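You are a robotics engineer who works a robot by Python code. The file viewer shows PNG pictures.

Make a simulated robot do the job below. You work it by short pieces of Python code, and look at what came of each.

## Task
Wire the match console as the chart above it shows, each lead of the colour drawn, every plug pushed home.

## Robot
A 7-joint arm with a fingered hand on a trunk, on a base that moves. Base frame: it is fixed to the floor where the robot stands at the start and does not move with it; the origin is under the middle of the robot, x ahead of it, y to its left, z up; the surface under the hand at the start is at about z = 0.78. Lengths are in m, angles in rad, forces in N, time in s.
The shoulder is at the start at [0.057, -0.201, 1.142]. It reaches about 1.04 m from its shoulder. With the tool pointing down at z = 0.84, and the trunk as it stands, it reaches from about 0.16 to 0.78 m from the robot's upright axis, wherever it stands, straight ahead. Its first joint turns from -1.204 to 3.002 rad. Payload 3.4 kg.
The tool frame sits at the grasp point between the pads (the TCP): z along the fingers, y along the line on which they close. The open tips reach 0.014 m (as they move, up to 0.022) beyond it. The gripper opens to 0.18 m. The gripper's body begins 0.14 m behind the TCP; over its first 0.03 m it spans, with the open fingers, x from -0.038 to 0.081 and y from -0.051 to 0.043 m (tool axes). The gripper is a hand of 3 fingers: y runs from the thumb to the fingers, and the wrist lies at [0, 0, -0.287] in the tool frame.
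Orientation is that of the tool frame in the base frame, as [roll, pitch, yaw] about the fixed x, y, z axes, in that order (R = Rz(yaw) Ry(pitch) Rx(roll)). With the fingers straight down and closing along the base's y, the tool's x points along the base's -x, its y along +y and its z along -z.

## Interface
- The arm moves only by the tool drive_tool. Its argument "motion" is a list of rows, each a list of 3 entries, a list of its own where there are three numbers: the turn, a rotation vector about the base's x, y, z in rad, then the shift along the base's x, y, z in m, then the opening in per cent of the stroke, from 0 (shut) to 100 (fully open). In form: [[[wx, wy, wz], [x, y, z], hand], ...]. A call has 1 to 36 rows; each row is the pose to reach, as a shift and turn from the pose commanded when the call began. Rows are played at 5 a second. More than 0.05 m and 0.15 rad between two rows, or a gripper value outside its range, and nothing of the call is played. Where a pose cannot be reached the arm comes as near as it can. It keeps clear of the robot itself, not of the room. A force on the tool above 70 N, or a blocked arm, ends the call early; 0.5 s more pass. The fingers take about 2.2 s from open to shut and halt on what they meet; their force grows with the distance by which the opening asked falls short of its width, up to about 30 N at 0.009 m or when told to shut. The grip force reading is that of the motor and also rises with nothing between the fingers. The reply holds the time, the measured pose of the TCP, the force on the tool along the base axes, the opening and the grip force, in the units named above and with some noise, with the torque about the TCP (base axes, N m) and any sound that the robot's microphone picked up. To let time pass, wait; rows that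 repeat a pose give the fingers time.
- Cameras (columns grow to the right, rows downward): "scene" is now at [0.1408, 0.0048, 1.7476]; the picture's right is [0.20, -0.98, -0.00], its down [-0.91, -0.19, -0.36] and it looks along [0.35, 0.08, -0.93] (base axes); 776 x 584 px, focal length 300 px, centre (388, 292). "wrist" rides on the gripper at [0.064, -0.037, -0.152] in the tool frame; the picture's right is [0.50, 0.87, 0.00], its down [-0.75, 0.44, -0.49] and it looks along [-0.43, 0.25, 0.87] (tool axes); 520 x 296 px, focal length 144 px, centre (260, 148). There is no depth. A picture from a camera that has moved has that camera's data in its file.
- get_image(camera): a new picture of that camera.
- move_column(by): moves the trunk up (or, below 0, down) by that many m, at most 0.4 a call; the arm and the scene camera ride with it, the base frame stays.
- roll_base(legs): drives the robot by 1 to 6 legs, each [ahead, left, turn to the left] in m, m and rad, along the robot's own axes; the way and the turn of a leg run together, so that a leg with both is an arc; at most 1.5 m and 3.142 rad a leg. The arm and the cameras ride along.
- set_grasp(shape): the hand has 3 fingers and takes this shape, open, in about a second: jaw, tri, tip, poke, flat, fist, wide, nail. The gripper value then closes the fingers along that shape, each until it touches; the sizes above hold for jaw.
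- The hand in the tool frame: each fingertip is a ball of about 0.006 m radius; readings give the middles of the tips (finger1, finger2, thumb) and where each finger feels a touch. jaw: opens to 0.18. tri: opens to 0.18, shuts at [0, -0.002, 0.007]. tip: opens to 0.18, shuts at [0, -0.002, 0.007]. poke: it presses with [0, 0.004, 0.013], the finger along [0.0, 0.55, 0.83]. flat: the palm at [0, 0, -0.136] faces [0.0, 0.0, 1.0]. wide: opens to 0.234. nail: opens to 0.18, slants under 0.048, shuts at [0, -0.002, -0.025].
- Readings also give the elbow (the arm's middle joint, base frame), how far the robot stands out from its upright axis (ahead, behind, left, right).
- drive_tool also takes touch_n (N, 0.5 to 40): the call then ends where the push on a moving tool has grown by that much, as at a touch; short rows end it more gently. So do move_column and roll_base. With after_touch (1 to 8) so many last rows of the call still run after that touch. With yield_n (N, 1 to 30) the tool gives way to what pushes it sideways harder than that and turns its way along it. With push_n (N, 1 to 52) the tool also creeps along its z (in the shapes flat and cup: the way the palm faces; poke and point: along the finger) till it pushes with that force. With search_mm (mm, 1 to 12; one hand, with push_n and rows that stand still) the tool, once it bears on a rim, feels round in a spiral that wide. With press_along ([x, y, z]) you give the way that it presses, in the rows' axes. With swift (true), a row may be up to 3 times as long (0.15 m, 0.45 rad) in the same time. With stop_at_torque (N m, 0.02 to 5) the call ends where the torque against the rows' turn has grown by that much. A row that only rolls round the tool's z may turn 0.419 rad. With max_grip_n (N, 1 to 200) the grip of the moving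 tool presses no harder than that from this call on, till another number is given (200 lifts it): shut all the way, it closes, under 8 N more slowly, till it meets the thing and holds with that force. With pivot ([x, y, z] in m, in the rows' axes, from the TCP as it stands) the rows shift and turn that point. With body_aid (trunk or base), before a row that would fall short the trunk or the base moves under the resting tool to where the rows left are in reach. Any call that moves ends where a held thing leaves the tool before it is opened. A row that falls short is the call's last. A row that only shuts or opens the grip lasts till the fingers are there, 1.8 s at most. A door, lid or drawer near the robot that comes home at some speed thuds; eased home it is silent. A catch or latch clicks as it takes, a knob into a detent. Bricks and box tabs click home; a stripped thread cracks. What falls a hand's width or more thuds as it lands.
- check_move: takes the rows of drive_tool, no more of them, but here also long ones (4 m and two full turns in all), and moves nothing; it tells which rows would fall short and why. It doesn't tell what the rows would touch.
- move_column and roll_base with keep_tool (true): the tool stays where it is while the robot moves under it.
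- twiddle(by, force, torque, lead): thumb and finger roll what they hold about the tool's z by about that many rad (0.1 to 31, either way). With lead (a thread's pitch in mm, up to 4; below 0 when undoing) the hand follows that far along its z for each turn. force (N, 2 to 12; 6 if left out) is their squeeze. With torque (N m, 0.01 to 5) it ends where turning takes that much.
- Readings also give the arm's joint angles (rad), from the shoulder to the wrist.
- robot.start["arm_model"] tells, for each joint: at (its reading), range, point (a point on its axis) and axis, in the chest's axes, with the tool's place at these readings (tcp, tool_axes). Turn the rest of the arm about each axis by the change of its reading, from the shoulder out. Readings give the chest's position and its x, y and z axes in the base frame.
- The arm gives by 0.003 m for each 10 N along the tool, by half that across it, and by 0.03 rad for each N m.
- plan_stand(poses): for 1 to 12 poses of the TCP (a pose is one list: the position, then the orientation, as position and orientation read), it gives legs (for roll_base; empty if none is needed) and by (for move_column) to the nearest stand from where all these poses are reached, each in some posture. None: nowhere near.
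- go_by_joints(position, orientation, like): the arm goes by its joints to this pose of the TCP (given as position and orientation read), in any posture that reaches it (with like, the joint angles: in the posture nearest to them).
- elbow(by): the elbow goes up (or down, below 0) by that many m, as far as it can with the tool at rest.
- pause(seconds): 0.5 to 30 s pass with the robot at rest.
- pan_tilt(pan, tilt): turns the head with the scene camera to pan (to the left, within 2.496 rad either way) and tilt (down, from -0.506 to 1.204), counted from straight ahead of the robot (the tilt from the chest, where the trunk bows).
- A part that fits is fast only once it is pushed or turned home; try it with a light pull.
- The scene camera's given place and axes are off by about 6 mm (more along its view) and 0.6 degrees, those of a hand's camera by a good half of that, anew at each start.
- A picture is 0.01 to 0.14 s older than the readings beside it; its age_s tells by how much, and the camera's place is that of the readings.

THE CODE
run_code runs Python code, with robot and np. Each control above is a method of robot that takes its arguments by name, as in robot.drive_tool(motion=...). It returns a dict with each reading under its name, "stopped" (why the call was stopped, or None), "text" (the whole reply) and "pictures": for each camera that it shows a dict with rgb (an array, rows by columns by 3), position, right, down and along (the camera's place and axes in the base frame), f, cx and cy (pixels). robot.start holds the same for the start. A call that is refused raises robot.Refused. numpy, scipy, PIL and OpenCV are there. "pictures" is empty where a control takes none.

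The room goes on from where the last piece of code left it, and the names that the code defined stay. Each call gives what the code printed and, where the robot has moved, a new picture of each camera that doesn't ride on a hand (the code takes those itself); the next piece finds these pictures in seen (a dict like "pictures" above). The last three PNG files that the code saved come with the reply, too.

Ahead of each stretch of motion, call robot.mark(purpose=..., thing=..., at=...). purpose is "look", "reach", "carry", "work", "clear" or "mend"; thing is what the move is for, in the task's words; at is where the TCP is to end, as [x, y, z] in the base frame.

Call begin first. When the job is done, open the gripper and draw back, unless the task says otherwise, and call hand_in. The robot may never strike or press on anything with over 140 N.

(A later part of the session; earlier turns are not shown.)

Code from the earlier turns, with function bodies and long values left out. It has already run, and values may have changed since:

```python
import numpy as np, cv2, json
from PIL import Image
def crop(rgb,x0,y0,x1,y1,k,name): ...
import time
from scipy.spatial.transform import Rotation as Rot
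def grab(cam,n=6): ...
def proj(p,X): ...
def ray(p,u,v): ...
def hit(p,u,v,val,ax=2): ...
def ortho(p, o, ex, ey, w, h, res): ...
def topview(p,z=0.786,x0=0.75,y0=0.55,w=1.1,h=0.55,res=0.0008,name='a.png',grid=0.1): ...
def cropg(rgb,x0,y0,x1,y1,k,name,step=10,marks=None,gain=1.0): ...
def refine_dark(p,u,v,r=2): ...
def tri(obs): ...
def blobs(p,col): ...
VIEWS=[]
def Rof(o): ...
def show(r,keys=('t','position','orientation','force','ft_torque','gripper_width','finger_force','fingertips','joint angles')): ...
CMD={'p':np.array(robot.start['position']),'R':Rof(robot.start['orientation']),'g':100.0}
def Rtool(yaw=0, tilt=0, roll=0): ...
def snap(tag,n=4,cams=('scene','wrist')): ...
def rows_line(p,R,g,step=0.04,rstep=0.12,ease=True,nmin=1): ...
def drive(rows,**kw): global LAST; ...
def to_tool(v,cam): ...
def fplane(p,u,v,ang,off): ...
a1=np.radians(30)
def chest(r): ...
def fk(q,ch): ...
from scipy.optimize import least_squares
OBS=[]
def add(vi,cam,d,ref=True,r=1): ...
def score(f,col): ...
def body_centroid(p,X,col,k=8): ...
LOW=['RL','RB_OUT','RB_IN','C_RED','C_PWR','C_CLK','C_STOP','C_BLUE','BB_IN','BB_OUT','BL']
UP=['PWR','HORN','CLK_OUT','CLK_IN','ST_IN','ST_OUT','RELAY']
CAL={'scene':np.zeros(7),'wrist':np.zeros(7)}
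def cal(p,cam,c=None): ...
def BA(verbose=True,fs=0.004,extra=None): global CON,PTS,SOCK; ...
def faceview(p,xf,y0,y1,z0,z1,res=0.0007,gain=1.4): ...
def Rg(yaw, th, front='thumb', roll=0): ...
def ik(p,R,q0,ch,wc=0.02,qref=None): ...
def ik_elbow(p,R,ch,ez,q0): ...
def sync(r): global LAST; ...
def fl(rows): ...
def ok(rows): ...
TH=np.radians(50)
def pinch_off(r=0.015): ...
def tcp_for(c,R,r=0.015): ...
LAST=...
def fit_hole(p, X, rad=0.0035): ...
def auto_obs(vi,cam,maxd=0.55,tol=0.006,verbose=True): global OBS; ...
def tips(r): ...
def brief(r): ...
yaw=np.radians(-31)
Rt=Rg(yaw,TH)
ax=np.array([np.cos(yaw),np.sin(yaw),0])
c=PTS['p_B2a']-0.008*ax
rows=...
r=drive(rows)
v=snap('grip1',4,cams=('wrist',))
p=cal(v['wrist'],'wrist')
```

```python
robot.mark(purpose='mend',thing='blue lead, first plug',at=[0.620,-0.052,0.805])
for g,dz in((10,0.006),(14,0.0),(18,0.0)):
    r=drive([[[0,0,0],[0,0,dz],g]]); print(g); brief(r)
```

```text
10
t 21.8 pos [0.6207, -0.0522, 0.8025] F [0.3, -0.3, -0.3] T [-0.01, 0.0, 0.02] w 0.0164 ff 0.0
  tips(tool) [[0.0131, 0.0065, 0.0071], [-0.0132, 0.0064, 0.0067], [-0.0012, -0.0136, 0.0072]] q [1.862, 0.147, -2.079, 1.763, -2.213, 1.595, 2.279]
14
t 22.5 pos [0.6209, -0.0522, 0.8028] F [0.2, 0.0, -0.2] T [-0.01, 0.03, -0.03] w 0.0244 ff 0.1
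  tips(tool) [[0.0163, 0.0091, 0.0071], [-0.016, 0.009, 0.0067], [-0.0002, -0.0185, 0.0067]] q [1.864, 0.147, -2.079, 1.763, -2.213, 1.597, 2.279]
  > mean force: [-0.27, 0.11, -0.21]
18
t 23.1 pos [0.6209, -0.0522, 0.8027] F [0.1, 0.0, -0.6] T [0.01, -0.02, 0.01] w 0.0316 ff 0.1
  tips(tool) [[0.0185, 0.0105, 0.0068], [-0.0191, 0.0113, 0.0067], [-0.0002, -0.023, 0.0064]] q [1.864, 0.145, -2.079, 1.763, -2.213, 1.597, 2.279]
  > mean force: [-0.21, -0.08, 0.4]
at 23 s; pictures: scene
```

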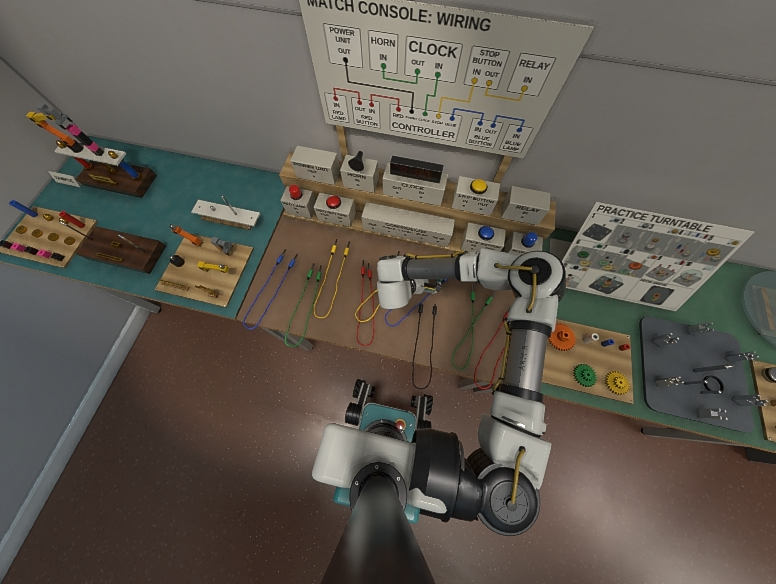

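```python
v=snap('reopen',4,cams=('wrist',))
p=cal(v['wrist'],'wrist')
def plug_outline(p,c,ax,kind='jack'):
    # silhouette points of body, pin and boot
    ax=np.array(ax)/np.linalg.norm(ax); d=c-p['position']; n=np.cross(ax,d); n/=np.linalg.norm(n); m=np.cross(n,ax)
    L,Rb,Lp,Rp=DIM[kind]; out=[]
    for s0,s1,rad in((-L/2,L/2,Rb),(L/2,L/2+Lp,Rp),(-L/2-0.010,-L/2,0.0035)):
        pts=[c+ax*s+rad*(np.cos(a)*n+np.sin(a)*m) for s in(s0,s1) for a in np.linspace(0,2*np.pi,24)]
        out.append(cv2.convexHull(proj(p,np.array(pts)).astype(np.float32))[:,0])
    return out
DIM={'jack':(0.030,0.007,0.028,0.003),'dc':(0.029,0.006,0.009,0.00275)}
def overlay(p,box,k,name,plugs=(),marks=(),gain=1.6):
    x0,y0,x1,y1=box; cropg(p['rgb'],x0,y0,x1,y1,k,name,gain=gain,marks=marks); im=np.array(Image.open(name))
    for pl in plugs:
        for h in plug_outline(p,*pl): cv2.polylines(im,[np.round((h-[x0,y0])*k*16).astype(np.int32)],True,(255,255,255),1,cv2.LINE_AA,4)
    Image.fromarray(im).save(name)
a2=np.radians(-34.5)
overlay(p,(215,75,325,175),11,'a.png',[(PTS['p_B2a'],ax),(PTS['p_B2b'],[np.cos(a2),np.sin(a2),0])],[proj(p,t) for t in tips(LAST)])
for vi,uvk,uvd in((3,(328,136.3),(292.9,124.6)),):
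    pt_=to_tool({'r':VIEWS[vi]['r'],'wrist':cal(VIEWS[vi]['wrist'],'wrist')},'wrist'); print(fplane(pt_,*uvk,a1,-0.006),fplane(pt_,*uvd,a1,-0.005))
```

```text
[ 0.0583 -0.0673] [ 0.0423 -0.0205]
at 23 s; pictures: a.png
```

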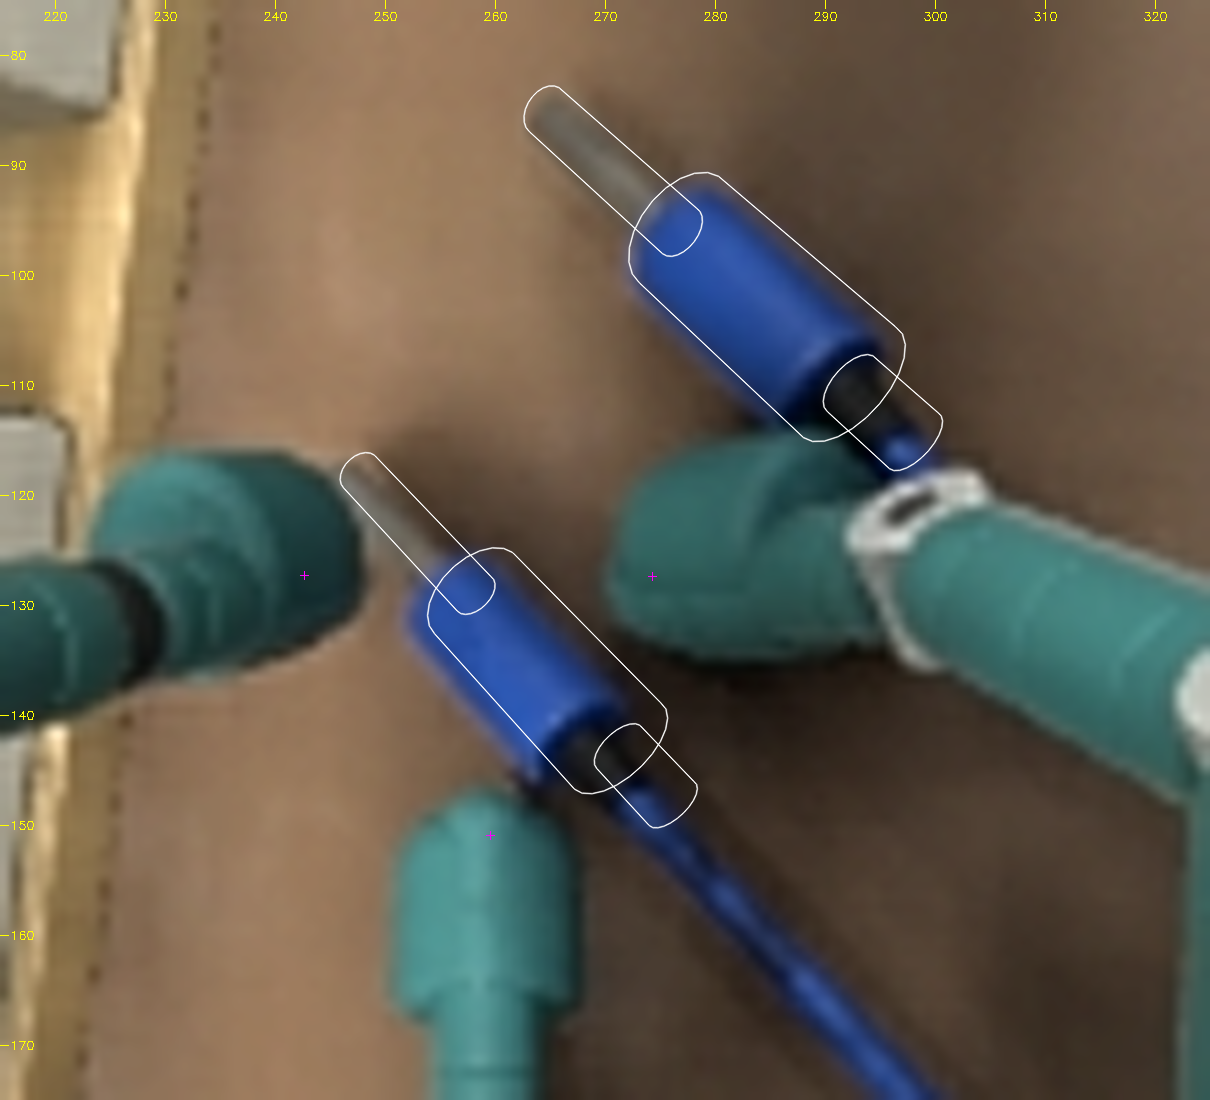

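```python
from scipy.optimize import minimize
from scipy.ndimage import gaussian_filter
def teal_mask(f):
    R,G,B=f[...,0],f[...,1],f[...,2]; s=R+G+B+15
    return ((G-R)/s>0.07)&((B-R)/s>0.06)&(np.abs(G-B)/s<0.09)
def cyl_hit(O,D,c,ax,s0,s1,rad,e1,e2):
    o=O-c; oa=o@ax; da=D@ax; o1,o2=o@e1,o@e2; d1,d2=D@e1,D@e2
    A=d1*d1+d2*d2; Bq=o1*d1+o2*d2; C=o1*o1+o2*o2-rad*rad; disc=Bq*Bq-A*C
    t=(-Bq-np.sqrt(np.maximum(disc,0)))/A; s=oa+t*da
    side=(disc>0)&(s>=s0)&(s<=s1); ts=np.where(side,t,np.inf); w=(o1+t*d1)/rad
    sc=s0 if oa<s0 else s1; tc=(sc-oa)/np.where(np.abs(da)<1e-9,1e-9,da); cap=((o1+tc*d1)**2+(o2+tc*d2)**2<rad*rad)&((oa<s0)|(oa>s1))
    return ts,np.where(cap,tc,np.inf),w,s
DIM={'jack':[0.030,0.007,0.028,0.003],'dc':[0.029,0.006,0.009,0.00275]}; BOOT={'jack':[0.008,0.0035],'dc':[0.010,0.003]}
class PlugImg:
    def __init__(s,p,c,ax,kind,pad=3.0,ss=4,extra_mask=None,tealdil=1):
        s.p=p; s.kind=kind; s.ss=ss
        hs=plug_outline(p,c,ax,kind); allp=np.vstack(hs); H,W=p['f32'].shape[:2]
        s.x0,s.y0=np.maximum(np.floor(allp.min(0)-pad-3).astype(int),0); s.x1,s.y1=np.minimum(np.ceil(allp.max(0)+pad+3).astype(int),[W,H])
        s.img=p['f32'][s.y0:s.y1,s.x0:s.x1]; h,w=s.img.shape[:2]; m=np.zeros((h,w),np.uint8)
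        for hh in hs[:2]: cv2.fillConvexPoly(m,np.round(hh-0.5-[s.x0,s.y0]).astype(np.int32),1)
        k=int(2*pad+1); m=cv2.dilate(m,cv2.getStructuringElement(cv2.MORPH_ELLIPSE,(k,k)))
        t=cv2.morphologyEx(teal_mask(s.img).astype(np.uint8),cv2.MORPH_OPEN,np.ones((2,2),np.uint8)); t=cv2.dilate(t,np.ones((2*tealdil+1,2*tealdil+1),np.uint8))
        s.m=(m>0)&(t==0)
        if extra_mask is not None: s.m&=~extra_mask[s.y0:s.y1,s.x0:s.x1]
        u,v=np.meshgrid(s.x0+(np.arange(w*ss)+0.5)/ss,s.y0+(np.arange(h*ss)+0.5)/ss)
        s.D=p['along']+p['right']*((u-p['cx'])/p['f'])[...,None]+p['down']*((v-p['cy'])/p['f'])[...,None]
        s.uu,s.vv=np.meshgrid(np.linspace(-1,1,w),np.linspace(-1,1,h)); s.h,s.w=h,w
    def res(s,c,ax,dim=None,boot=None,want=False):
        L,Rb,Lp,Rp=DIM[s.kind] if dim is None else dim; Lb,Rbt=BOOT[s.kind] if boot is None else boot
        O=s.p['position']; e1=np.cross(ax,c-O); e1/=np.linalg.norm(e1); e2=np.cross(ax,e1)
        b=cyl_hit(O,s.D,c,ax,-L/2,L/2,Rb,e1,e2); pn=cyl_hit(O,s.D,c,ax,L/2,L/2+Lp-0.002,Rp,e1,e2); pt=cyl_hit(O,s.D,c,ax,L/2,L/2+Lp,Rp*0.6,e1,e2)
        bt=cyl_hit(O,s.D,c,ax,-L/2-Lb,-L/2,Rbt,e1,e2); cb=cyl_hit(O,s.D,c,ax,-L/2-0.03,-L/2-Lb,0.0025,e1,e2)
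        T=np.stack([b[0],b[1],np.minimum(np.minimum(pn[0],pn[1]),np.minimum(pt[0],pt[1])),np.minimum(bt[0],bt[1]),cb[0]]); k=np.argmin(T,0); k[~np.isfinite(T.min(0))]=-1
        wb=np.clip(b[2],-1,1); wp=np.clip(pn[2],-1,1); sp=np.clip((pn[3]-L/2)/Lp,0,1)
        B=[k==-1,k==0,(k==0)*wb,(k==0)*wb**2,(k==0)*wb**3,k==1,k==2,(k==2)*wp,(k==2)*sp,k==3,k==4]
        B=[gaussian_filter(x.astype(np.float32).reshape(s.h,s.ss,s.w,s.ss).mean((1,3)),0.45) for x in B]
        bg=B[0]; u,v=s.uu,s.vv; B+=[bg*u,bg*v,bg*u*u,bg*u*v,bg*v*v,bg*u**3,bg*v**3,bg*u*u*v,bg*u*v*v]
        A=np.stack([x[s.m] for x in B],1).astype(float); Y=s.img[s.m]
        co=np.linalg.solve(A.T@A+1e-3*np.eye(A.shape[1]),A.T@Y)
        if want: return np.stack(B,-1)@co
        return (A@co-Y).ravel()
def gn(f,x0,steps,iters=8,scale=6.0):
    x=np.array(x0,float); steps=np.array(steps,float); cost=lambda r:np.sum(np.sqrt(1+(r/scale)**2))
    r=f(x)
    for it in range(iters):
        J=np.stack([(f(x+np.eye(len(x))[i]*steps[i])-f(x-np.eye(len(x))[i]*steps[i]))/2 for i in range(len(x))],1)
        w=1/np.sqrt(1+(r/scale)**2); Hh=J.T@(J*w[:,None]); d=-np.linalg.solve(Hh+1e-6*np.eye(len(x)),J.T@(w*r)); d=np.clip(d,-6,6)
        best=None
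        for a in(2.0,1.0,0.5):
            rn=f(x+a*d*steps)
            if cost(rn)<cost(r) and(best is None or cost(rn)<cost(best[1])): best=(x+a*d*steps,rn)
        if best is None: break
        x,r=best
        if np.abs(d).max()<0.08: break
    return x,np.sqrt((r**2).mean())
def axis(yaw,pit=0): return np.array([np.cos(yaw)*np.cos(pit),np.sin(yaw)*np.cos(pit),np.sin(pit)])
ZT=0.7797
# size of the plug, from the three close views of the untouched plug
idx=[i for i,v in enumerate(VIEWS) if v['tag'] in('pre2','down1')]
t0=time.time()
PI=[PlugImg(cal(VIEWS[i]['wrist'],'wrist'),PTS['p_B2a'],ax,'jack') for i in idx]
f=lambda x:np.concatenate([pi.res(np.array([x[0],x[1],ZT+x[4]]),axis(x[2]),x[3:7],x[7:9]) for pi in PI])
x,e=gn(f,[*PTS['p_B2a'][:2],yaw,0.030,0.007,0.028,0.003,0.008,0.0035],[3e-4,3e-4,0.012,5e-4,2e-4,7e-4,2e-4,7e-4,3e-4],iters=12); print(x,np.degrees(x[2]),e,time.time()-t0)
ims=[]
for pi in PI:
    m=pi.res(np.array([x[0],x[1],ZT+x[4]]),axis(x[2]),x[3:7],x[7:9],want=True)
    ims.append(cv2.resize(np.clip(np.hstack([pi.img,m*pi.m[...,None]])*1.6,0,255).astype(np.uint8),(1100,520),interpolation=cv2.INTER_CUBIC))
Image.fromarray(np.vstack(ims)).save('a.png')
```

```text
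[ 0.6265 -0.0558 -0.573   0.0276  0.0069  0.0217  0.0027  0.0089  0.0036] -32.82837040857687 4.803799216868922 4.9882493019104
at 23 s; pictures: a.png
```

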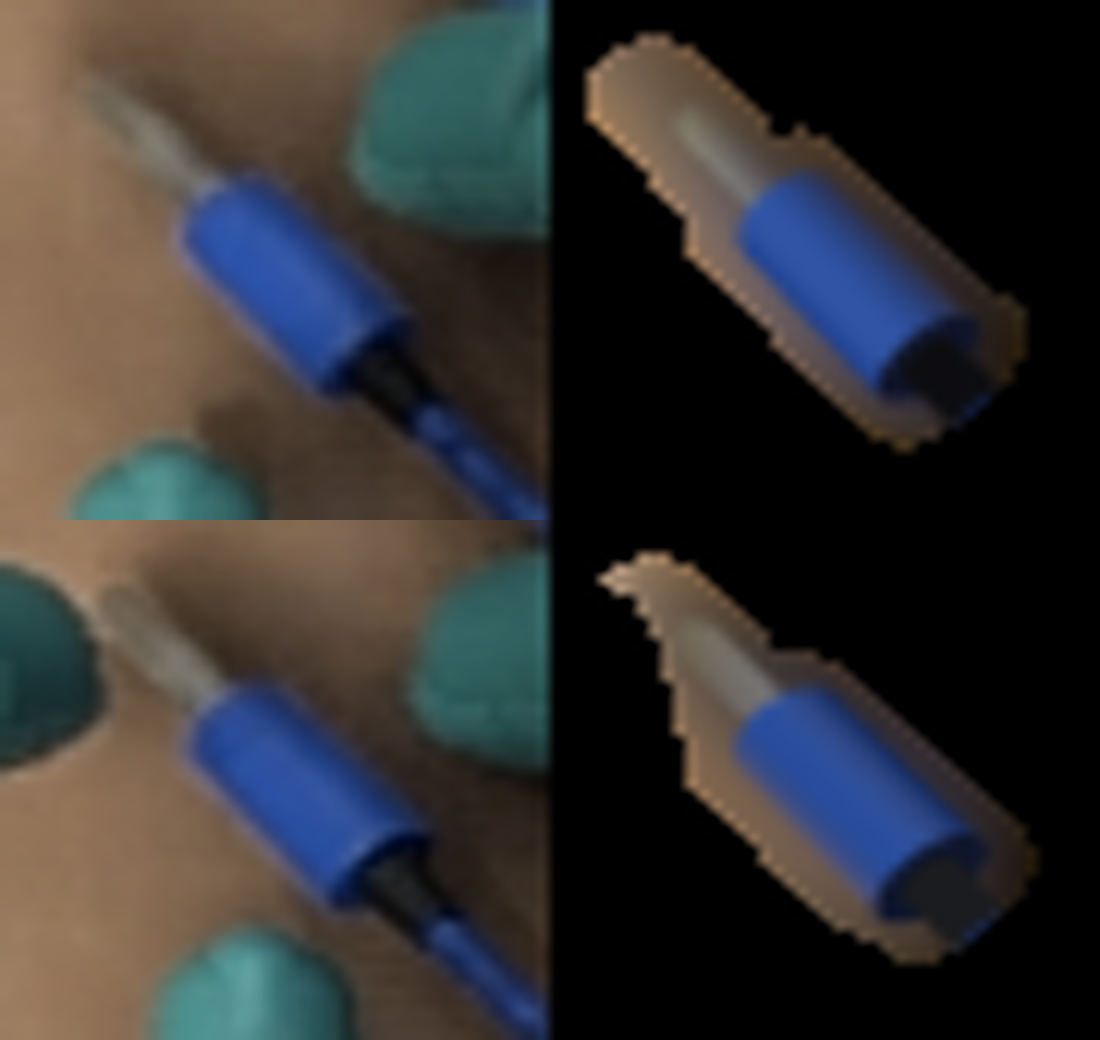

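```python
DIM['jack']=[0.028,0.007,0.030,0.003]; BOOT['jack']=[0.009,0.0035]
def fit_table(p,c0,yaw0,kind='jack',rounds=2,pad=3.0):
    x=np.array([c0[0],c0[1],yaw0]); z=ZT+DIM[kind][1]
    for i in range(rounds):
        pi=PlugImg(p,np.array([x[0],x[1],z]),axis(x[2]),kind,pad=pad)
        x,e=gn(lambda x:pi.res(np.array([x[0],x[1],z]),axis(x[2])),x,[4e-4,4e-4,0.015])
    return np.array([x[0],x[1],z]),x[2],e
p=cal(VIEWS[-1]['wrist'],'wrist')
cP,yP,e=fit_table(p,[0.629,-0.055],np.radians(-32)); print(cP,np.degrees(yP),e)
TH=np.radians(55); Rt=Rg(yP,TH); ax=axis(yP)
c=cP-0.007*ax; c[2]=ZT+0.0068
tgt=tcp_for(c,Rt); print(tgt,CMD['p'],LAST['position'])
robot.mark(purpose='mend',thing='blue lead, first plug',at=list(map(float,tgt)))
rows=rows_line(tgt+[0,0,0.0012],Rt,14.0,nmin=3)
w,d,g=rows[-1]; rows.append([w,np.array(d)-[0,0,0.0012],11.0])
r=drive(rows,max_grip_n=6); brief(r); print(tips(r))
r=drive([[[0,0,0],[0,0,0],7.5]],max_grip_n=6); brief(r); print(tips(r))
v=snap('grip2',4,cams=('wrist',)); p=cal(v['wrist'],'wrist')
overlay(p,(215,85,315,175),11,'a.png',[(cP,ax)],[proj(p,t) for t in tips(LAST)])
```

```text
[ 0.631  -0.0542  0.7867] -31.391841592296007 5.217425507153054
[ 0.6239 -0.0499  0.7965] [ 0.6204 -0.0523  0.8032] [0.6209, -0.0522, 0.8027]
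t 24.5 pos [0.6231, -0.0478, 0.797] F [-0.7, -0.7, 1.3] T [0.01, 0.01, 0.0] w 0.021 ff 0.1
  tips(tool) [[0.0142, 0.0082, 0.0071], [-0.0144, 0.0073, 0.006], [-0.0003, -0.0157, 0.0067]] q [1.836, 0.084, -2.112, 1.731, -2.264, 1.655, 2.323]
  > touch: [[0.0209, 0.0159, 0.0069], [-0.0209, 0.0162, 0.0078], -]
[[ 0.6166 -0.0606  0.7863]
 [ 0.6312 -0.0359  0.7875]
 [ 0.6357 -0.0551  0.806 ]]
t 25.8 pos [0.6232, -0.0479, 0.7966] F [-0.2, 0.4, -0.8] T [0.01, -0.02, 0.01] w 0.0158 ff 5.5
  tips(tool) [[0.0105, 0.0046, 0.0063], [-0.0118, 0.0036, 0.0061], [0.0003, -0.0087, 0.0057]] q [1.836, 0.084, -2.112, 1.731, -2.264, 1.655, 2.323]
  > mean force: [-0.06, 0.06, 0.64]
  > touch: [[0.0063, 0.0042, 0.0061], [-0.0065, 0.0035, 0.0061], [0.0, -0.0041, 0.0081]]
[[ 0.6198 -0.0582  0.7893]
 [ 0.6318 -0.0394  0.7901]
 [ 0.6313 -0.0532  0.8004]]
at 26 s; pictures: scene, a.png
```

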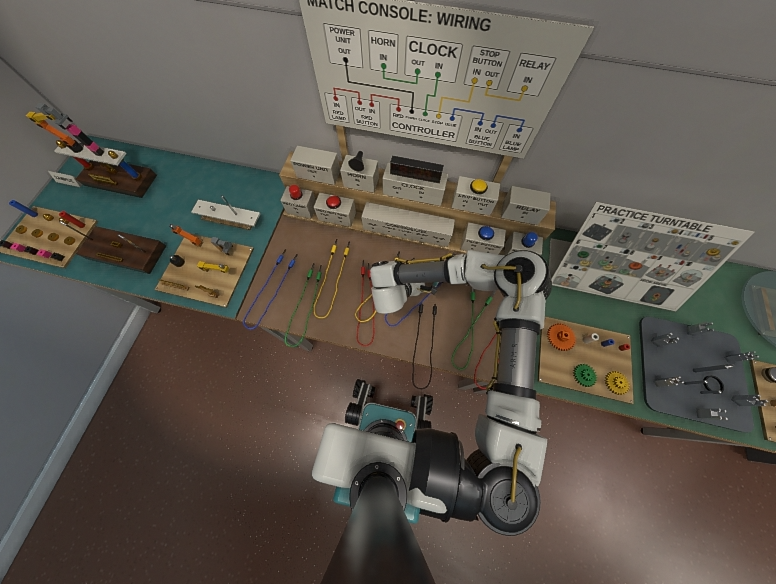

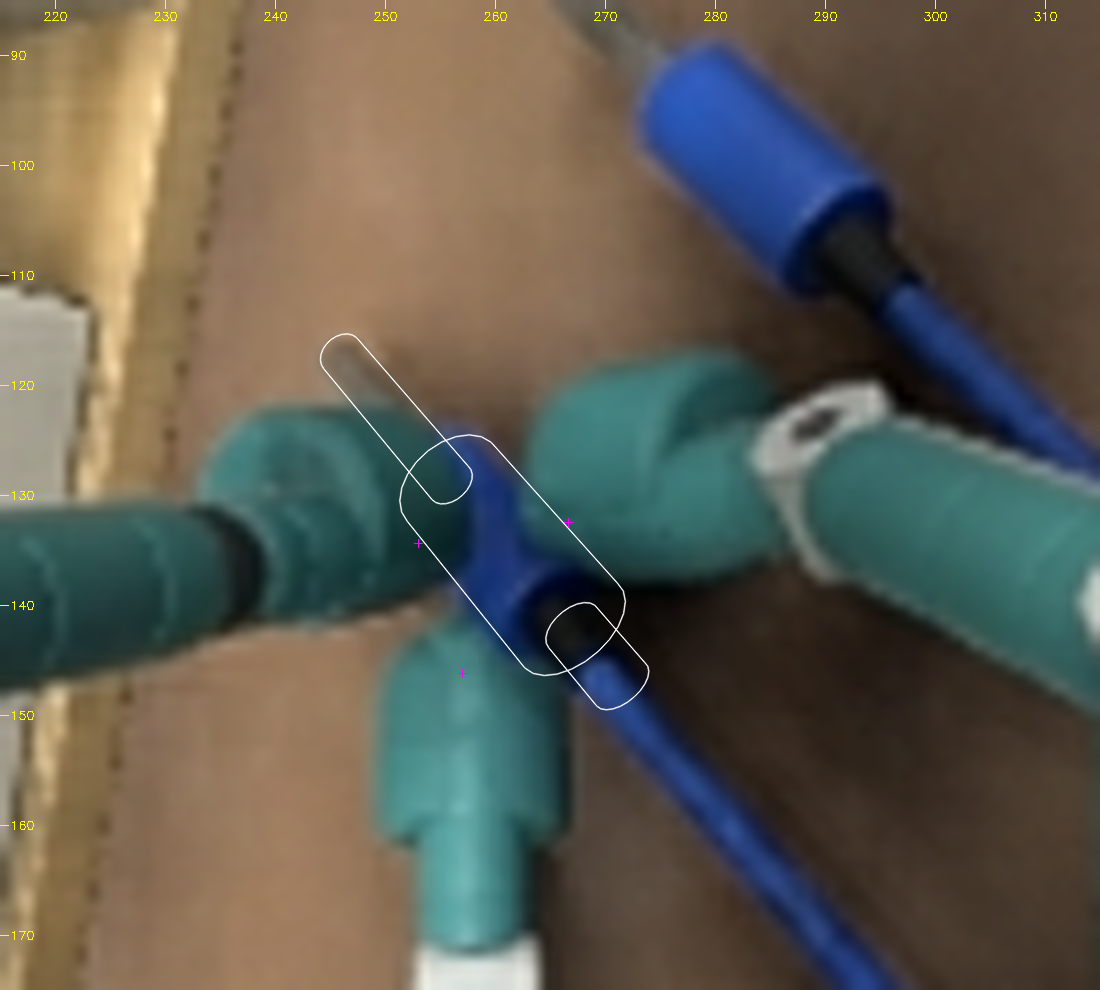

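```python
from scipy.interpolate import CubicSpline, PchipInterpolator
def cur():
    return np.array(LAST['position']),Rof(LAST['orientation'])
def rows_path(way,Rend,gend=None,off=np.zeros(3),v=0.035,rstep=0.11,rot=(0,1),gwin=(0,1),nmin=3,end_slow=True,Rmid=None):
    # way: waypoints of the tool point 'off'; smooth path from the measured pose
    p0,R0=cur(); g0=CMD['g']; gend=g0 if gend is None else gend
    P=np.array([p0+R0@off]+[np.array(w,float) for w in way]); d=np.r_[0,np.cumsum(np.maximum(np.linalg.norm(np.diff(P,axis=0),axis=1),1e-4))]; d/=d[-1]
    sp=PchipInterpolator(d,P); w=Rot.from_matrix(Rend@R0.T).as_rotvec()
    def win(s,a): t=np.clip((s-a[0])/(a[1]-a[0]),0,1); return t*t*(3-2*t)
    def pose(s):
        R=Rot.from_rotvec(w*win(s,rot)).as_matrix()@R0 if Rmid is None else Rmid(win(s,rot))
        return sp(s)-R@off,R
    ss=np.linspace(0,1,301); PP=[pose(s) for s in ss]
    c=np.r_[0,np.cumsum([max(np.linalg.norm(PP[i+1][0]-PP[i][0])/v,Rot.from_matrix(PP[i+1][1]@PP[i][1].T).magnitude()/rstep,1e-6) for i in range(300)])]
    tot=c[-1]; ramp=min(2.0,tot); n=int(max(nmin,np.ceil(tot+ramp)))
    tt=np.linspace(0,n,400); ramp=min(2.0,n/2); vel=np.minimum(1,np.minimum(tt,n-tt)/ramp+0.05); prog=np.cumsum(vel); prog=(prog-prog[0])/(prog[-1]-prog[0])
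    rows=[]
    for i in range(1,n+1):
        s=np.interp(np.interp(i,tt,prog)*tot,c,ss); p,R=pose(s)
        gs=np.clip((i/n-gwin[0])/(gwin[1]-gwin[0]),0,1)
        rows.append([Rot.from_matrix(R@R0.T).as_rotvec(),p-p0,g0+(gend-g0)*gs])
    return rows
def Rcon(): return Rot.from_euler('z',CON[0]).as_matrix()
def pinch(r): return np.mean(r['fingertips'][:2],0)
OFF=pinch(LAST); n_=Rcon()[:,0]
p0,R0=cur(); c0=p0+R0@OFF
Rt=Rg(CON[0],TH); goal=SOCK['C_BLUE']-n_*0.068
rows=rows_path([c0+[0.003,0,0.016],goal],Rt,off=OFF,v=0.02,rot=(0.15,1))
robot.mark(purpose='carry',thing='blue lead to CONTROLLER BLUE',at=list(map(float,goal-Rt@OFF)))
if ok(rows):
    r=drive(rows); brief(r); print(tips(r))
    v=snap('stand1',6); p=cal(v['wrist'],'wrist')
    p1,R1=cur(); cH=p1+R1@pinch(r)+0.007*n_
    overlay(p,(205,75,315,175),10,'a.png',[(cH,n_)],[proj(p,SOCK['C_BLUE'])])
    cropg(v['scene']['rgb'],400,215,480,295,12,'b.png',gain=1.4)
```

```text
t 28.0 pos [0.6538, -0.0446, 0.8225] F [0.4, -0.1, -0.8] T [0.01, 0.01, 0.02] w 0.0153 ff 4.8
  tips(tool) [[0.011, 0.0044, 0.0074], [-0.0119, 0.005, 0.0064], [0.0003, -0.0099, 0.0052]] q [2.023, 0.3, -2.236, 2.018, -2.546, 1.255, 2.129]
  > touch: [[0.0074, 0.0031, 0.0072], [-0.0068, 0.0046, 0.0065], -]
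[[ 0.6572 -0.0556  0.8146]
 [ 0.6565 -0.0327  0.8148]
 [ 0.6637 -0.0451  0.8277]]
at 28 s; pictures: scene, a.png, b.png
```

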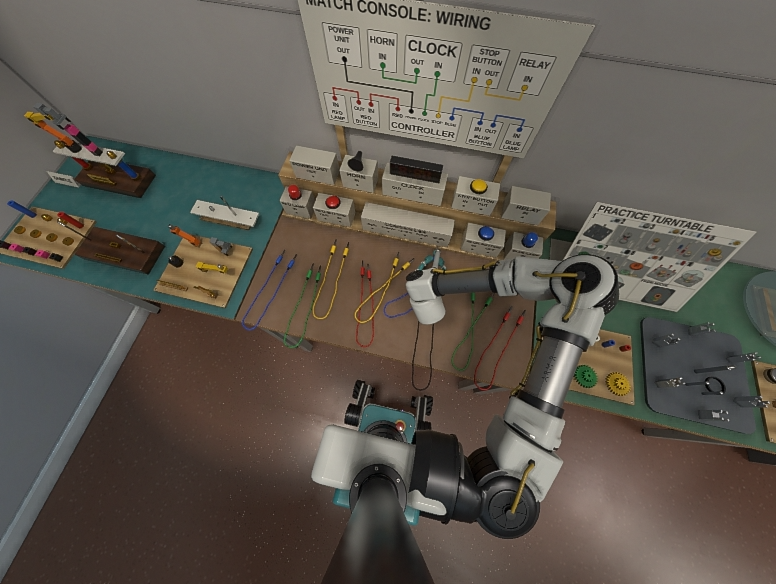

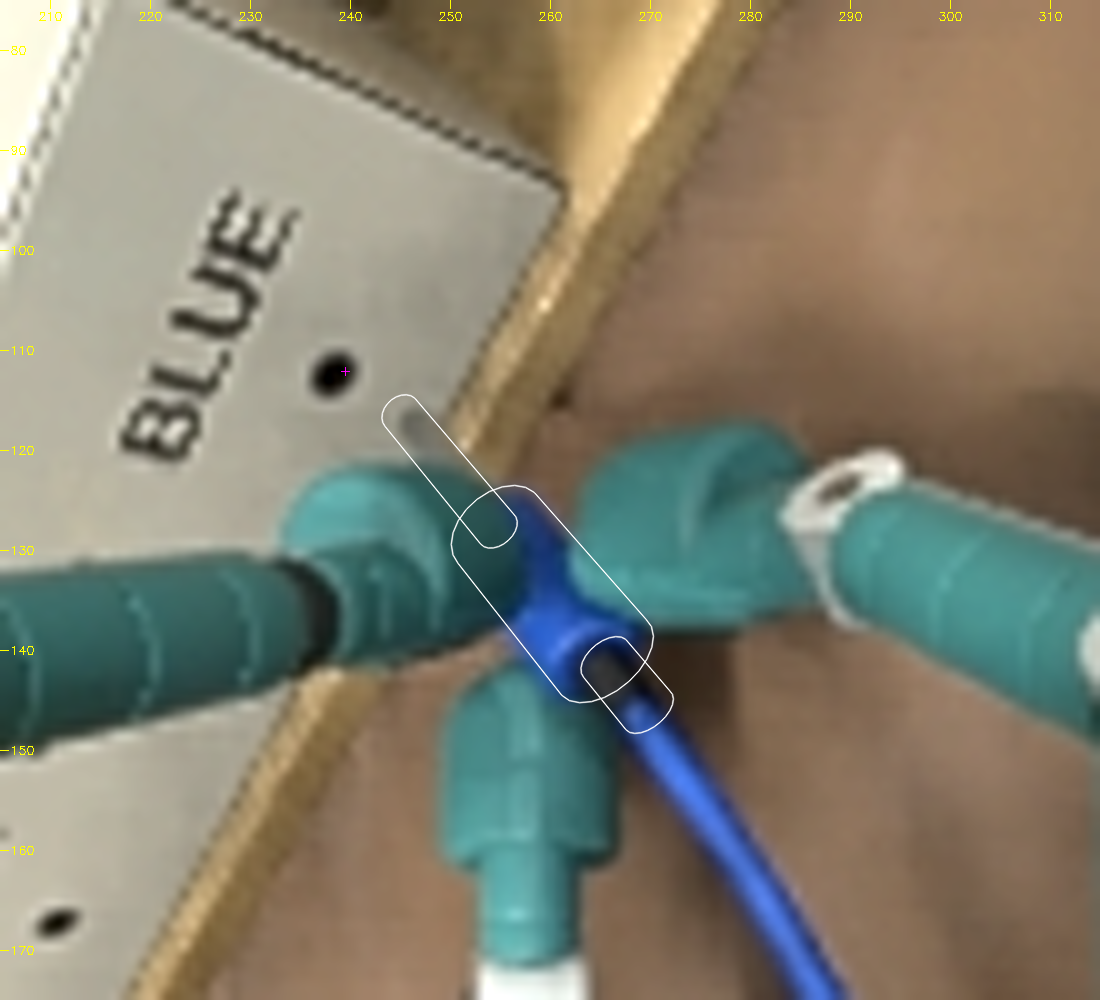

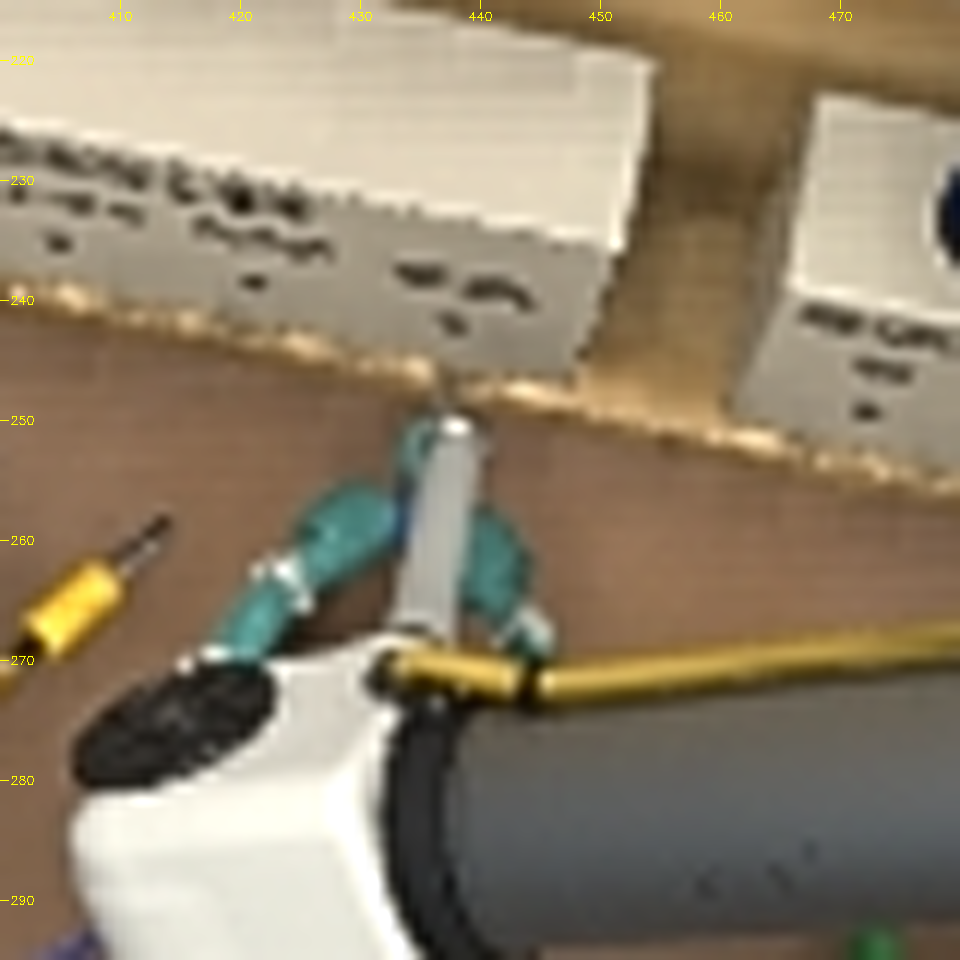

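```python
vi=len(VIEWS)-1
for i,v in enumerate(VIEWS):
    if i>=4 and v['tag'] in('pre2','down1','stand1'): auto_obs(i,'wrist')
OBS.append((5,'wrist','p_B2a',*proj(cal(VIEWS[5]['wrist'],'wrist'),np.array([0.6265,-0.0558,0.7867])))) if False else None
extra=lambda P,x:[(x[19]-(ZT+0.007))/0.0007]
BA(extra=extra)
for i in(1,2,3,4,5,vi): auto_obs(i,'wrist')
print(SOCK['C_BLUE'])
p=cal(VIEWS[vi]['wrist'],'wrist')
cropg(p['rgb'],230,102,280,152,22,'a.png',gain=1.6,step=5)
```

```text
4 wrist {'C_RED': [-1.2, 1.9], 'C_PWR': [-0.9, 1.7], 'C_CLK': [-0.7, 1.7], 'C_STOP': [-0.3, 1.6], 'BB_IN': [0.2, 1.3], 'BB_OUT': [0.3, 1.1], 'CLK_OUT': [-0.8, 1.4], 'CLK_IN': [-0.4, 1.3], 'ST_IN': [-0.1, 1.1], 'ST_OUT': [-0.1, 1.0]}
5 wrist {'C_CLK': [-1.6, 0.4], 'C_STOP': [-1.4, 0.2], 'BB_IN': [-1.2, 0.0], 'BB_OUT': [-1.2, -0.1], 'CLK_OUT': [-1.7, 0.1], 'CLK_IN': [-1.5, 0.1], 'ST_IN': [-1.3, -0.0], 'ST_OUT': [-1.3, -0.1]}
9 wrist {'C_CLK': [1.1, 1.8], 'C_BLUE': [1.2, 1.6], 'BB_IN': [1.0, 1.4], 'HORN': [0.5, 2.0], 'CLK_OUT': [0.9, 1.9], 'CLK_IN': [1.2, 1.8]}
scene [ 0.0004 -0.0022  0.0027  0.0012 -0.0038 -0.0116  0.0005] 
  sd [0.0025 0.0031 0.0041 0.003  0.0023 0.0016 0.0036]
wrist [ 0.0011  0.0016 -0.0067  0.0029 -0.0028  0.0019  0.0023] 
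  sd [0.0004 0.0004 0.001  0.001  0.0008 0.0013 0.0025]
con [-0.0221  0.7226  0.8177  0.7966  0.9423  0.7878] 
  sd [0.0017 0.0005 0.0008 0.0006 0.0009 0.0008]
y [ 0.501   0.3891  0.3335  0.211   0.1512  0.0916  0.0318 -0.0276 -0.1494 -0.2051 -0.3171  0.4313  0.2758  0.1415  0.0618 -0.0798 -0.1356 -0.2678] 
  sd [0.0021 0.0019 0.0017 0.0014 0.0013 0.0013 0.0012 0.0013 0.0013 0.0014 0.0016 0.0019 0.0015 0.0013 0.0012 0.0012 0.0013 0.0015]
rms 0.10806734555796897
(0, 'wrist', 'p_Y2b', np.float64(282.27166870415647), np.float64(163.91580073349633)) [-0.7156  0.1084]
1 wrist {'C_PWR': [-0.4, -0.3], 'C_CLK': [-0.0, -0.1], 'C_STOP': [-0.2, -0.6], 'BB_IN': [-0.1, -0.6], 'HORN': [-0.4, -0.6], 'CLK_IN': [-0.2, -0.3], 'ST_IN': [-0.0, -0.3], 'ST_OUT': [0.1, -0.3]}
2 wrist {'C_RED': [-1.1, 0.9], 'C_PWR': [-0.8, 0.9], 'C_CLK': [-0.6, 1.2], 'C_STOP': [-0.3, 0.8], 'BB_IN': [-0.6, 0.1], 'BB_OUT': [-0.6, -0.0], 'ST_IN': [-0.4, 0.5], 'ST_OUT': [-0.5, 0.5]}
3 wrist {'C_RED': [0.9, -1.2], 'C_PWR': [0.9, -1.0], 'C_CLK': [0.5, -0.9], 'C_STOP': [0.4, -0.9], 'BB_IN': [0.2, -0.7], 'BB_OUT': [0.2, -0.7], 'HORN': [1.2, -0.9], 'CLK_OUT': [0.7, -0.8], 'CLK_IN': [0.5, -0.8], 'ST_IN': [0.4, -0.7], 'ST_OUT': [0.4, -0.7]}
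4 wrist {'C_RED': [-0.5, 0.9], 'C_PWR': [-0.3, 0.7], 'C_CLK': [-0.3, 0.8], 'C_STOP': [-0.0, 0.7], 'BB_IN': [0.2, 0.5], 'BB_OUT': [0.3, 0.4], 'CLK_OUT': [-0.3, 0.5], 'CLK_IN': [-0.1, 0.5], 'ST_IN': [0.1, 0.5], 'ST_OUT': [0.1, 0.5]}
5 wrist {'C_CLK': [-1.2, -0.6], 'C_STOP': [-1.1, -0.6], 'BB_IN': [-1.2, -0.7], 'BB_OUT': [-1.2, -0.7], 'CLK_OUT': [-1.2, -0.7], 'CLK_IN': [-1.1, -0.7], 'ST_IN': [-1.1, -0.7], 'ST_OUT': [-1.1, -0.6]}
9 wrist {'C_CLK': [0.7, 0.9], 'C_BLUE': [0.4, 0.8], 'BB_IN': [0.4, 0.6], 'HORN': [0.4, 1.1], 'CLK_OUT': [0.6, 1.0], 'CLK_IN': [0.7, 1.0]}
[ 0.7218 -0.0435  0.8177]
at 28 s; pictures: a.png
```

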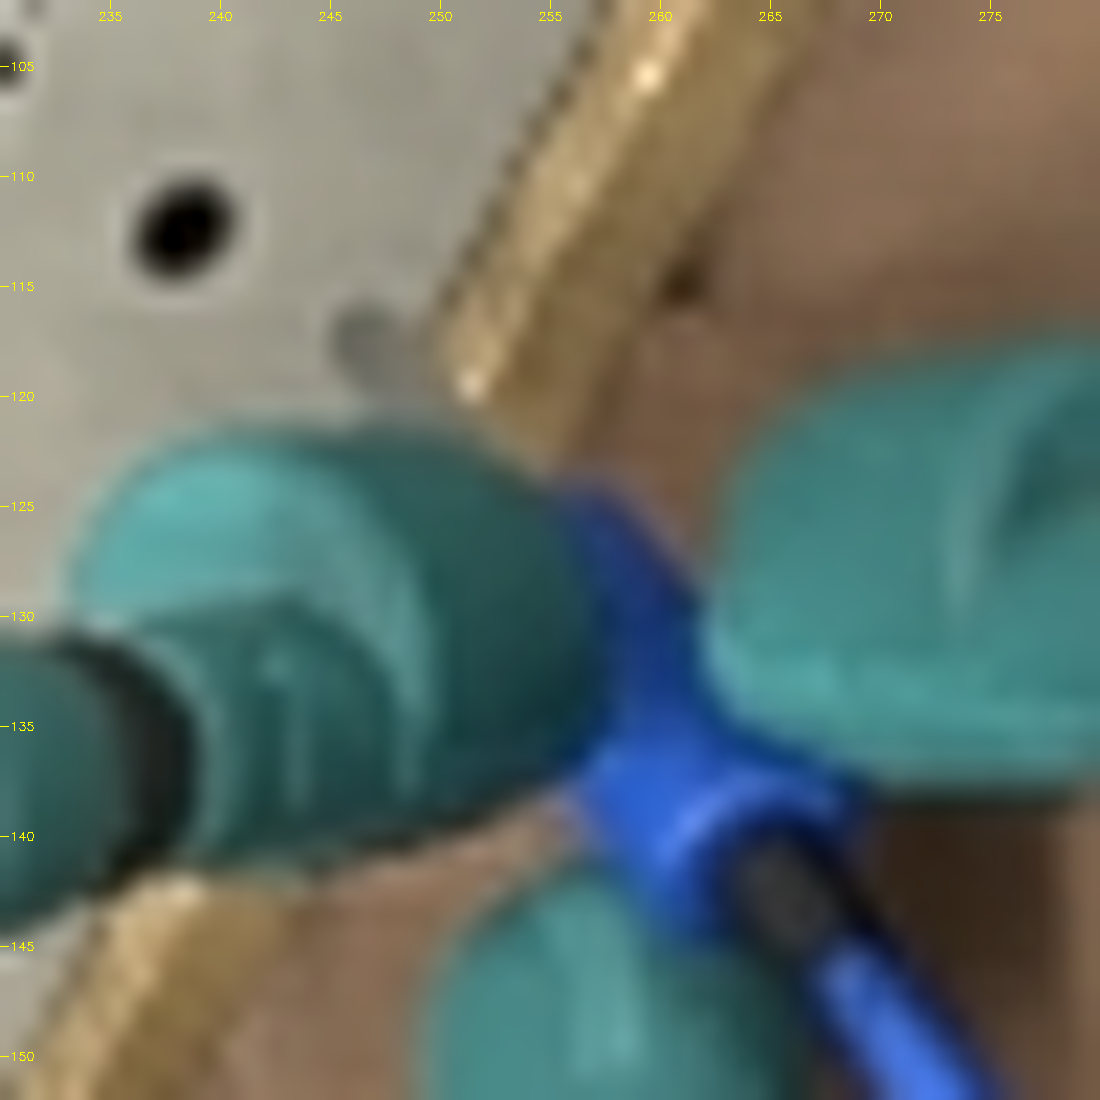

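```python
import inspect
def BA(verbose=True,fs=0.003,extra=None):
    global SOCK,PTS,CON,DV
    pn=sorted({o[2] for o in OBS if o[2].startswith('p_')})
    vk=sorted({(o[0],o[1]) for o in OBS}); names=LOW+UP
    Rz=Rcon(); y0=[(Rz.T@SOCK[n])[1] for n in names]
    x0=np.concatenate([CAL['scene'],CAL['wrist'],CON,y0]+[PTS[n][:2] for n in pn]+[np.zeros(6*len(vk))])
    alln=names+pn; oi=np.array([alln.index(o[2]) for o in OBS]); ov=np.array([vk.index((o[0],o[1])) for o in OBS]); ouv=np.array([o[3:5] for o in OBS],float)
    w=np.array([1/0.4 if o[2].startswith('p_') else 1/0.13 for o in OBS])[:,None]
    base=[]
    for k in vk:
        p=VIEWS[k[0]][k[1]]; M=np.stack([p['right'],p['down'],p['along']],1); U,_,Vt=np.linalg.svd(M); base.append((p['position'],U@Vt,p['f'],p['cx'],p['cy']))
    Bp=np.array([b[0] for b in base]); BM=np.array([b[1] for b in base]); Bf=np.array([b[2] for b in base]); Bc=np.array([b[3:] for b in base]); isw=np.array([k[1]=='wrist' for k in vk])
    def unpack(x):
        th,xl,zl,xu,zu,zp=x[14:20]; Rz=Rot.from_euler('z',th).as_matrix()
        P=np.stack([np.r_[[xl]*11,[xu]*7],x[20:38],np.r_[[zl]*11,[zu]*7]],1)@Rz.T
        j=38+2*len(pn); return np.vstack([P,np.c_[x[38:j].reshape(-1,2),np.full(len(pn),zp)]]),x[j:].reshape(-1,6)
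    def res(x,split=False):
        P,dv=unpack(x); C=np.where(isw[:,None],x[7:14],x[:7])
        pos=Bp+np.einsum('nij,nj->ni',BM,C[:,:3]+dv[:,:3]); M=BM@Rot.from_rotvec(C[:,3:6]+dv[:,3:]).as_matrix()
        d=np.einsum('nji,nj->ni',M[ov],P[oi]-pos[ov]); e=Bc[ov]+(Bf*(1+C[:,6]))[ov,None]*d[:,:2]/d[:,2:]-ouv
        if split: return e
        pr=[x[:7]/[.004,.004,.008,.007,.007,.007,fs],x[7:14]/[.002,.002,.004,.004,.004,.004,fs],(dv/[.0007,.0007,.0007,.002,.002,.002]).ravel(),[(x[19]-(ZT+0.007))/0.001]]
        return np.concatenate([(e*w).ravel()]+pr)
    s=least_squares(res,x0,loss='soft_l1',f_scale=2,x_scale=0.001); x=s.x
    sd=np.sqrt(np.diag(np.linalg.pinv(s.jac.T@s.jac)))
    CAL['scene']=x[:7]; CAL['wrist']=x[7:14]; P,dv=unpack(x); PTS=dict(zip(alln,P)); SOCK={n:PTS[n] for n in names}; CON=x[14:20]; DV=dict(zip(vk,dv))
    e=res(x,True)
    if verbose:
        print('scene',x[:7]); print('wrist',x[7:14],'\n  sd',sd[7:14]); print('con',x[14:20],'\n  sd',sd[14:20]); print('y',x[20:38]); print('rms',np.sqrt((e**2).mean()))
def calv(vi,cam='wrist'):
    return cal(VIEWS[vi][cam],cam,CAL[cam]+np.r_[DV.get((vi,cam),np.zeros(6)),0])
BA()
for k,v in DV.items(): print(k,v*1000)
ims=[]
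for vi_,n,y0_ in((3,'G2a',4),(3,'Kb',3),(5,'B2b',-34),(4,'B2a',-32)):
    p=calv(vi_); kind='dc' if n[0]=='K' else 'jack'; c,y,e=fit_table(p,PTS['p_'+n],np.radians(y0_),kind); print(n,c,np.degrees(y),e)
    p['rgb']=np.clip(p['f32']*1.7,0,255).astype(np.uint8); a=axis(y); l=np.cross([0,0,1],a)
    im=ortho(p,c-a*0.035+l*0.014,a,-l,0.09,0.028,0.00008).copy()
    for s in np.arange(-0.03,0.055,0.005): cc=int((s+0.035)/0.00008); cv2.line(im,(cc,0),(cc,25),(255,255,0),1); cv2.putText(im,'%.0f'%(s*1000),(cc+2,20),0,0.45,(255,255,0)); cv2.circle(im,(cc,175),1,(255,255,0),-1)
    ims.append(im)
Image.fromarray(np.vstack(ims)).save('a.png')
```

```text
scene [-0.0007 -0.0036  0.001  -0.0002 -0.003  -0.0121  0.0002]
wrist [ 0.001   0.0012 -0.0054  0.0017 -0.0024  0.0006 -0.0009] 
  sd [0.0006 0.0007 0.0014 0.0016 0.0013 0.002  0.0024]
con [-0.0208  0.7236  0.8168  0.798   0.9417  0.7872] 
  sd [0.0025 0.0009 0.0011 0.001  0.0012 0.0009]
y [ 0.5015  0.3894  0.3338  0.2111  0.1512  0.0913  0.0313 -0.0285 -0.1505 -0.2064 -0.3188  0.4317  0.2763  0.1414  0.0614 -0.0806 -0.1366 -0.2693]
rms 0.09215511726432789
(0, 'scene') [ 0.0308 -0.0344  0.0346 -0.0622 -0.2037 -0.3049]
(0, 'wrist') [-0.3398 -0.3338  0.2698  1.0236 -1.3508  1.3295]
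(1, 'scene') [-0.0515 -0.0664 -0.0271  0.0464 -0.0357 -0.4461]
(1, 'wrist') [-0.0129  0.0935 -0.5732 -0.8021  0.0391  0.3905]
(2, 'wrist') [ 0.0395 -0.0248  0.0385 -0.5008  0.534  -1.4779]
(3, 'wrist') [-0.3438  0.122  -0.1138  1.1311 -1.1193  1.081 ]
(4, 'wrist') [ 0.4535  0.0874  0.0457  0.1412  0.7257 -0.4967]
(5, 'wrist') [-0.3169  0.9418 -0.2117 -0.468  -0.7938 -0.6497]
(9, 'wrist') [ 0.7154 -0.654   0.3796 -0.0532  1.3465 -0.0212]
G2a [ 0.5549 -0.1949  0.7867] 4.33737868783503 4.852913758673298
Kb [ 0.4788 -0.0754  0.7857] 5.136323904764151 10.297054709880518
B2b [ 0.6029 -0.097   0.7867] -35.63134333946771 4.075200577542452
B2a [ 0.6264 -0.0555  0.7867] -31.49956354300246 4.148665726882686
at 28 s; pictures: a.png
```

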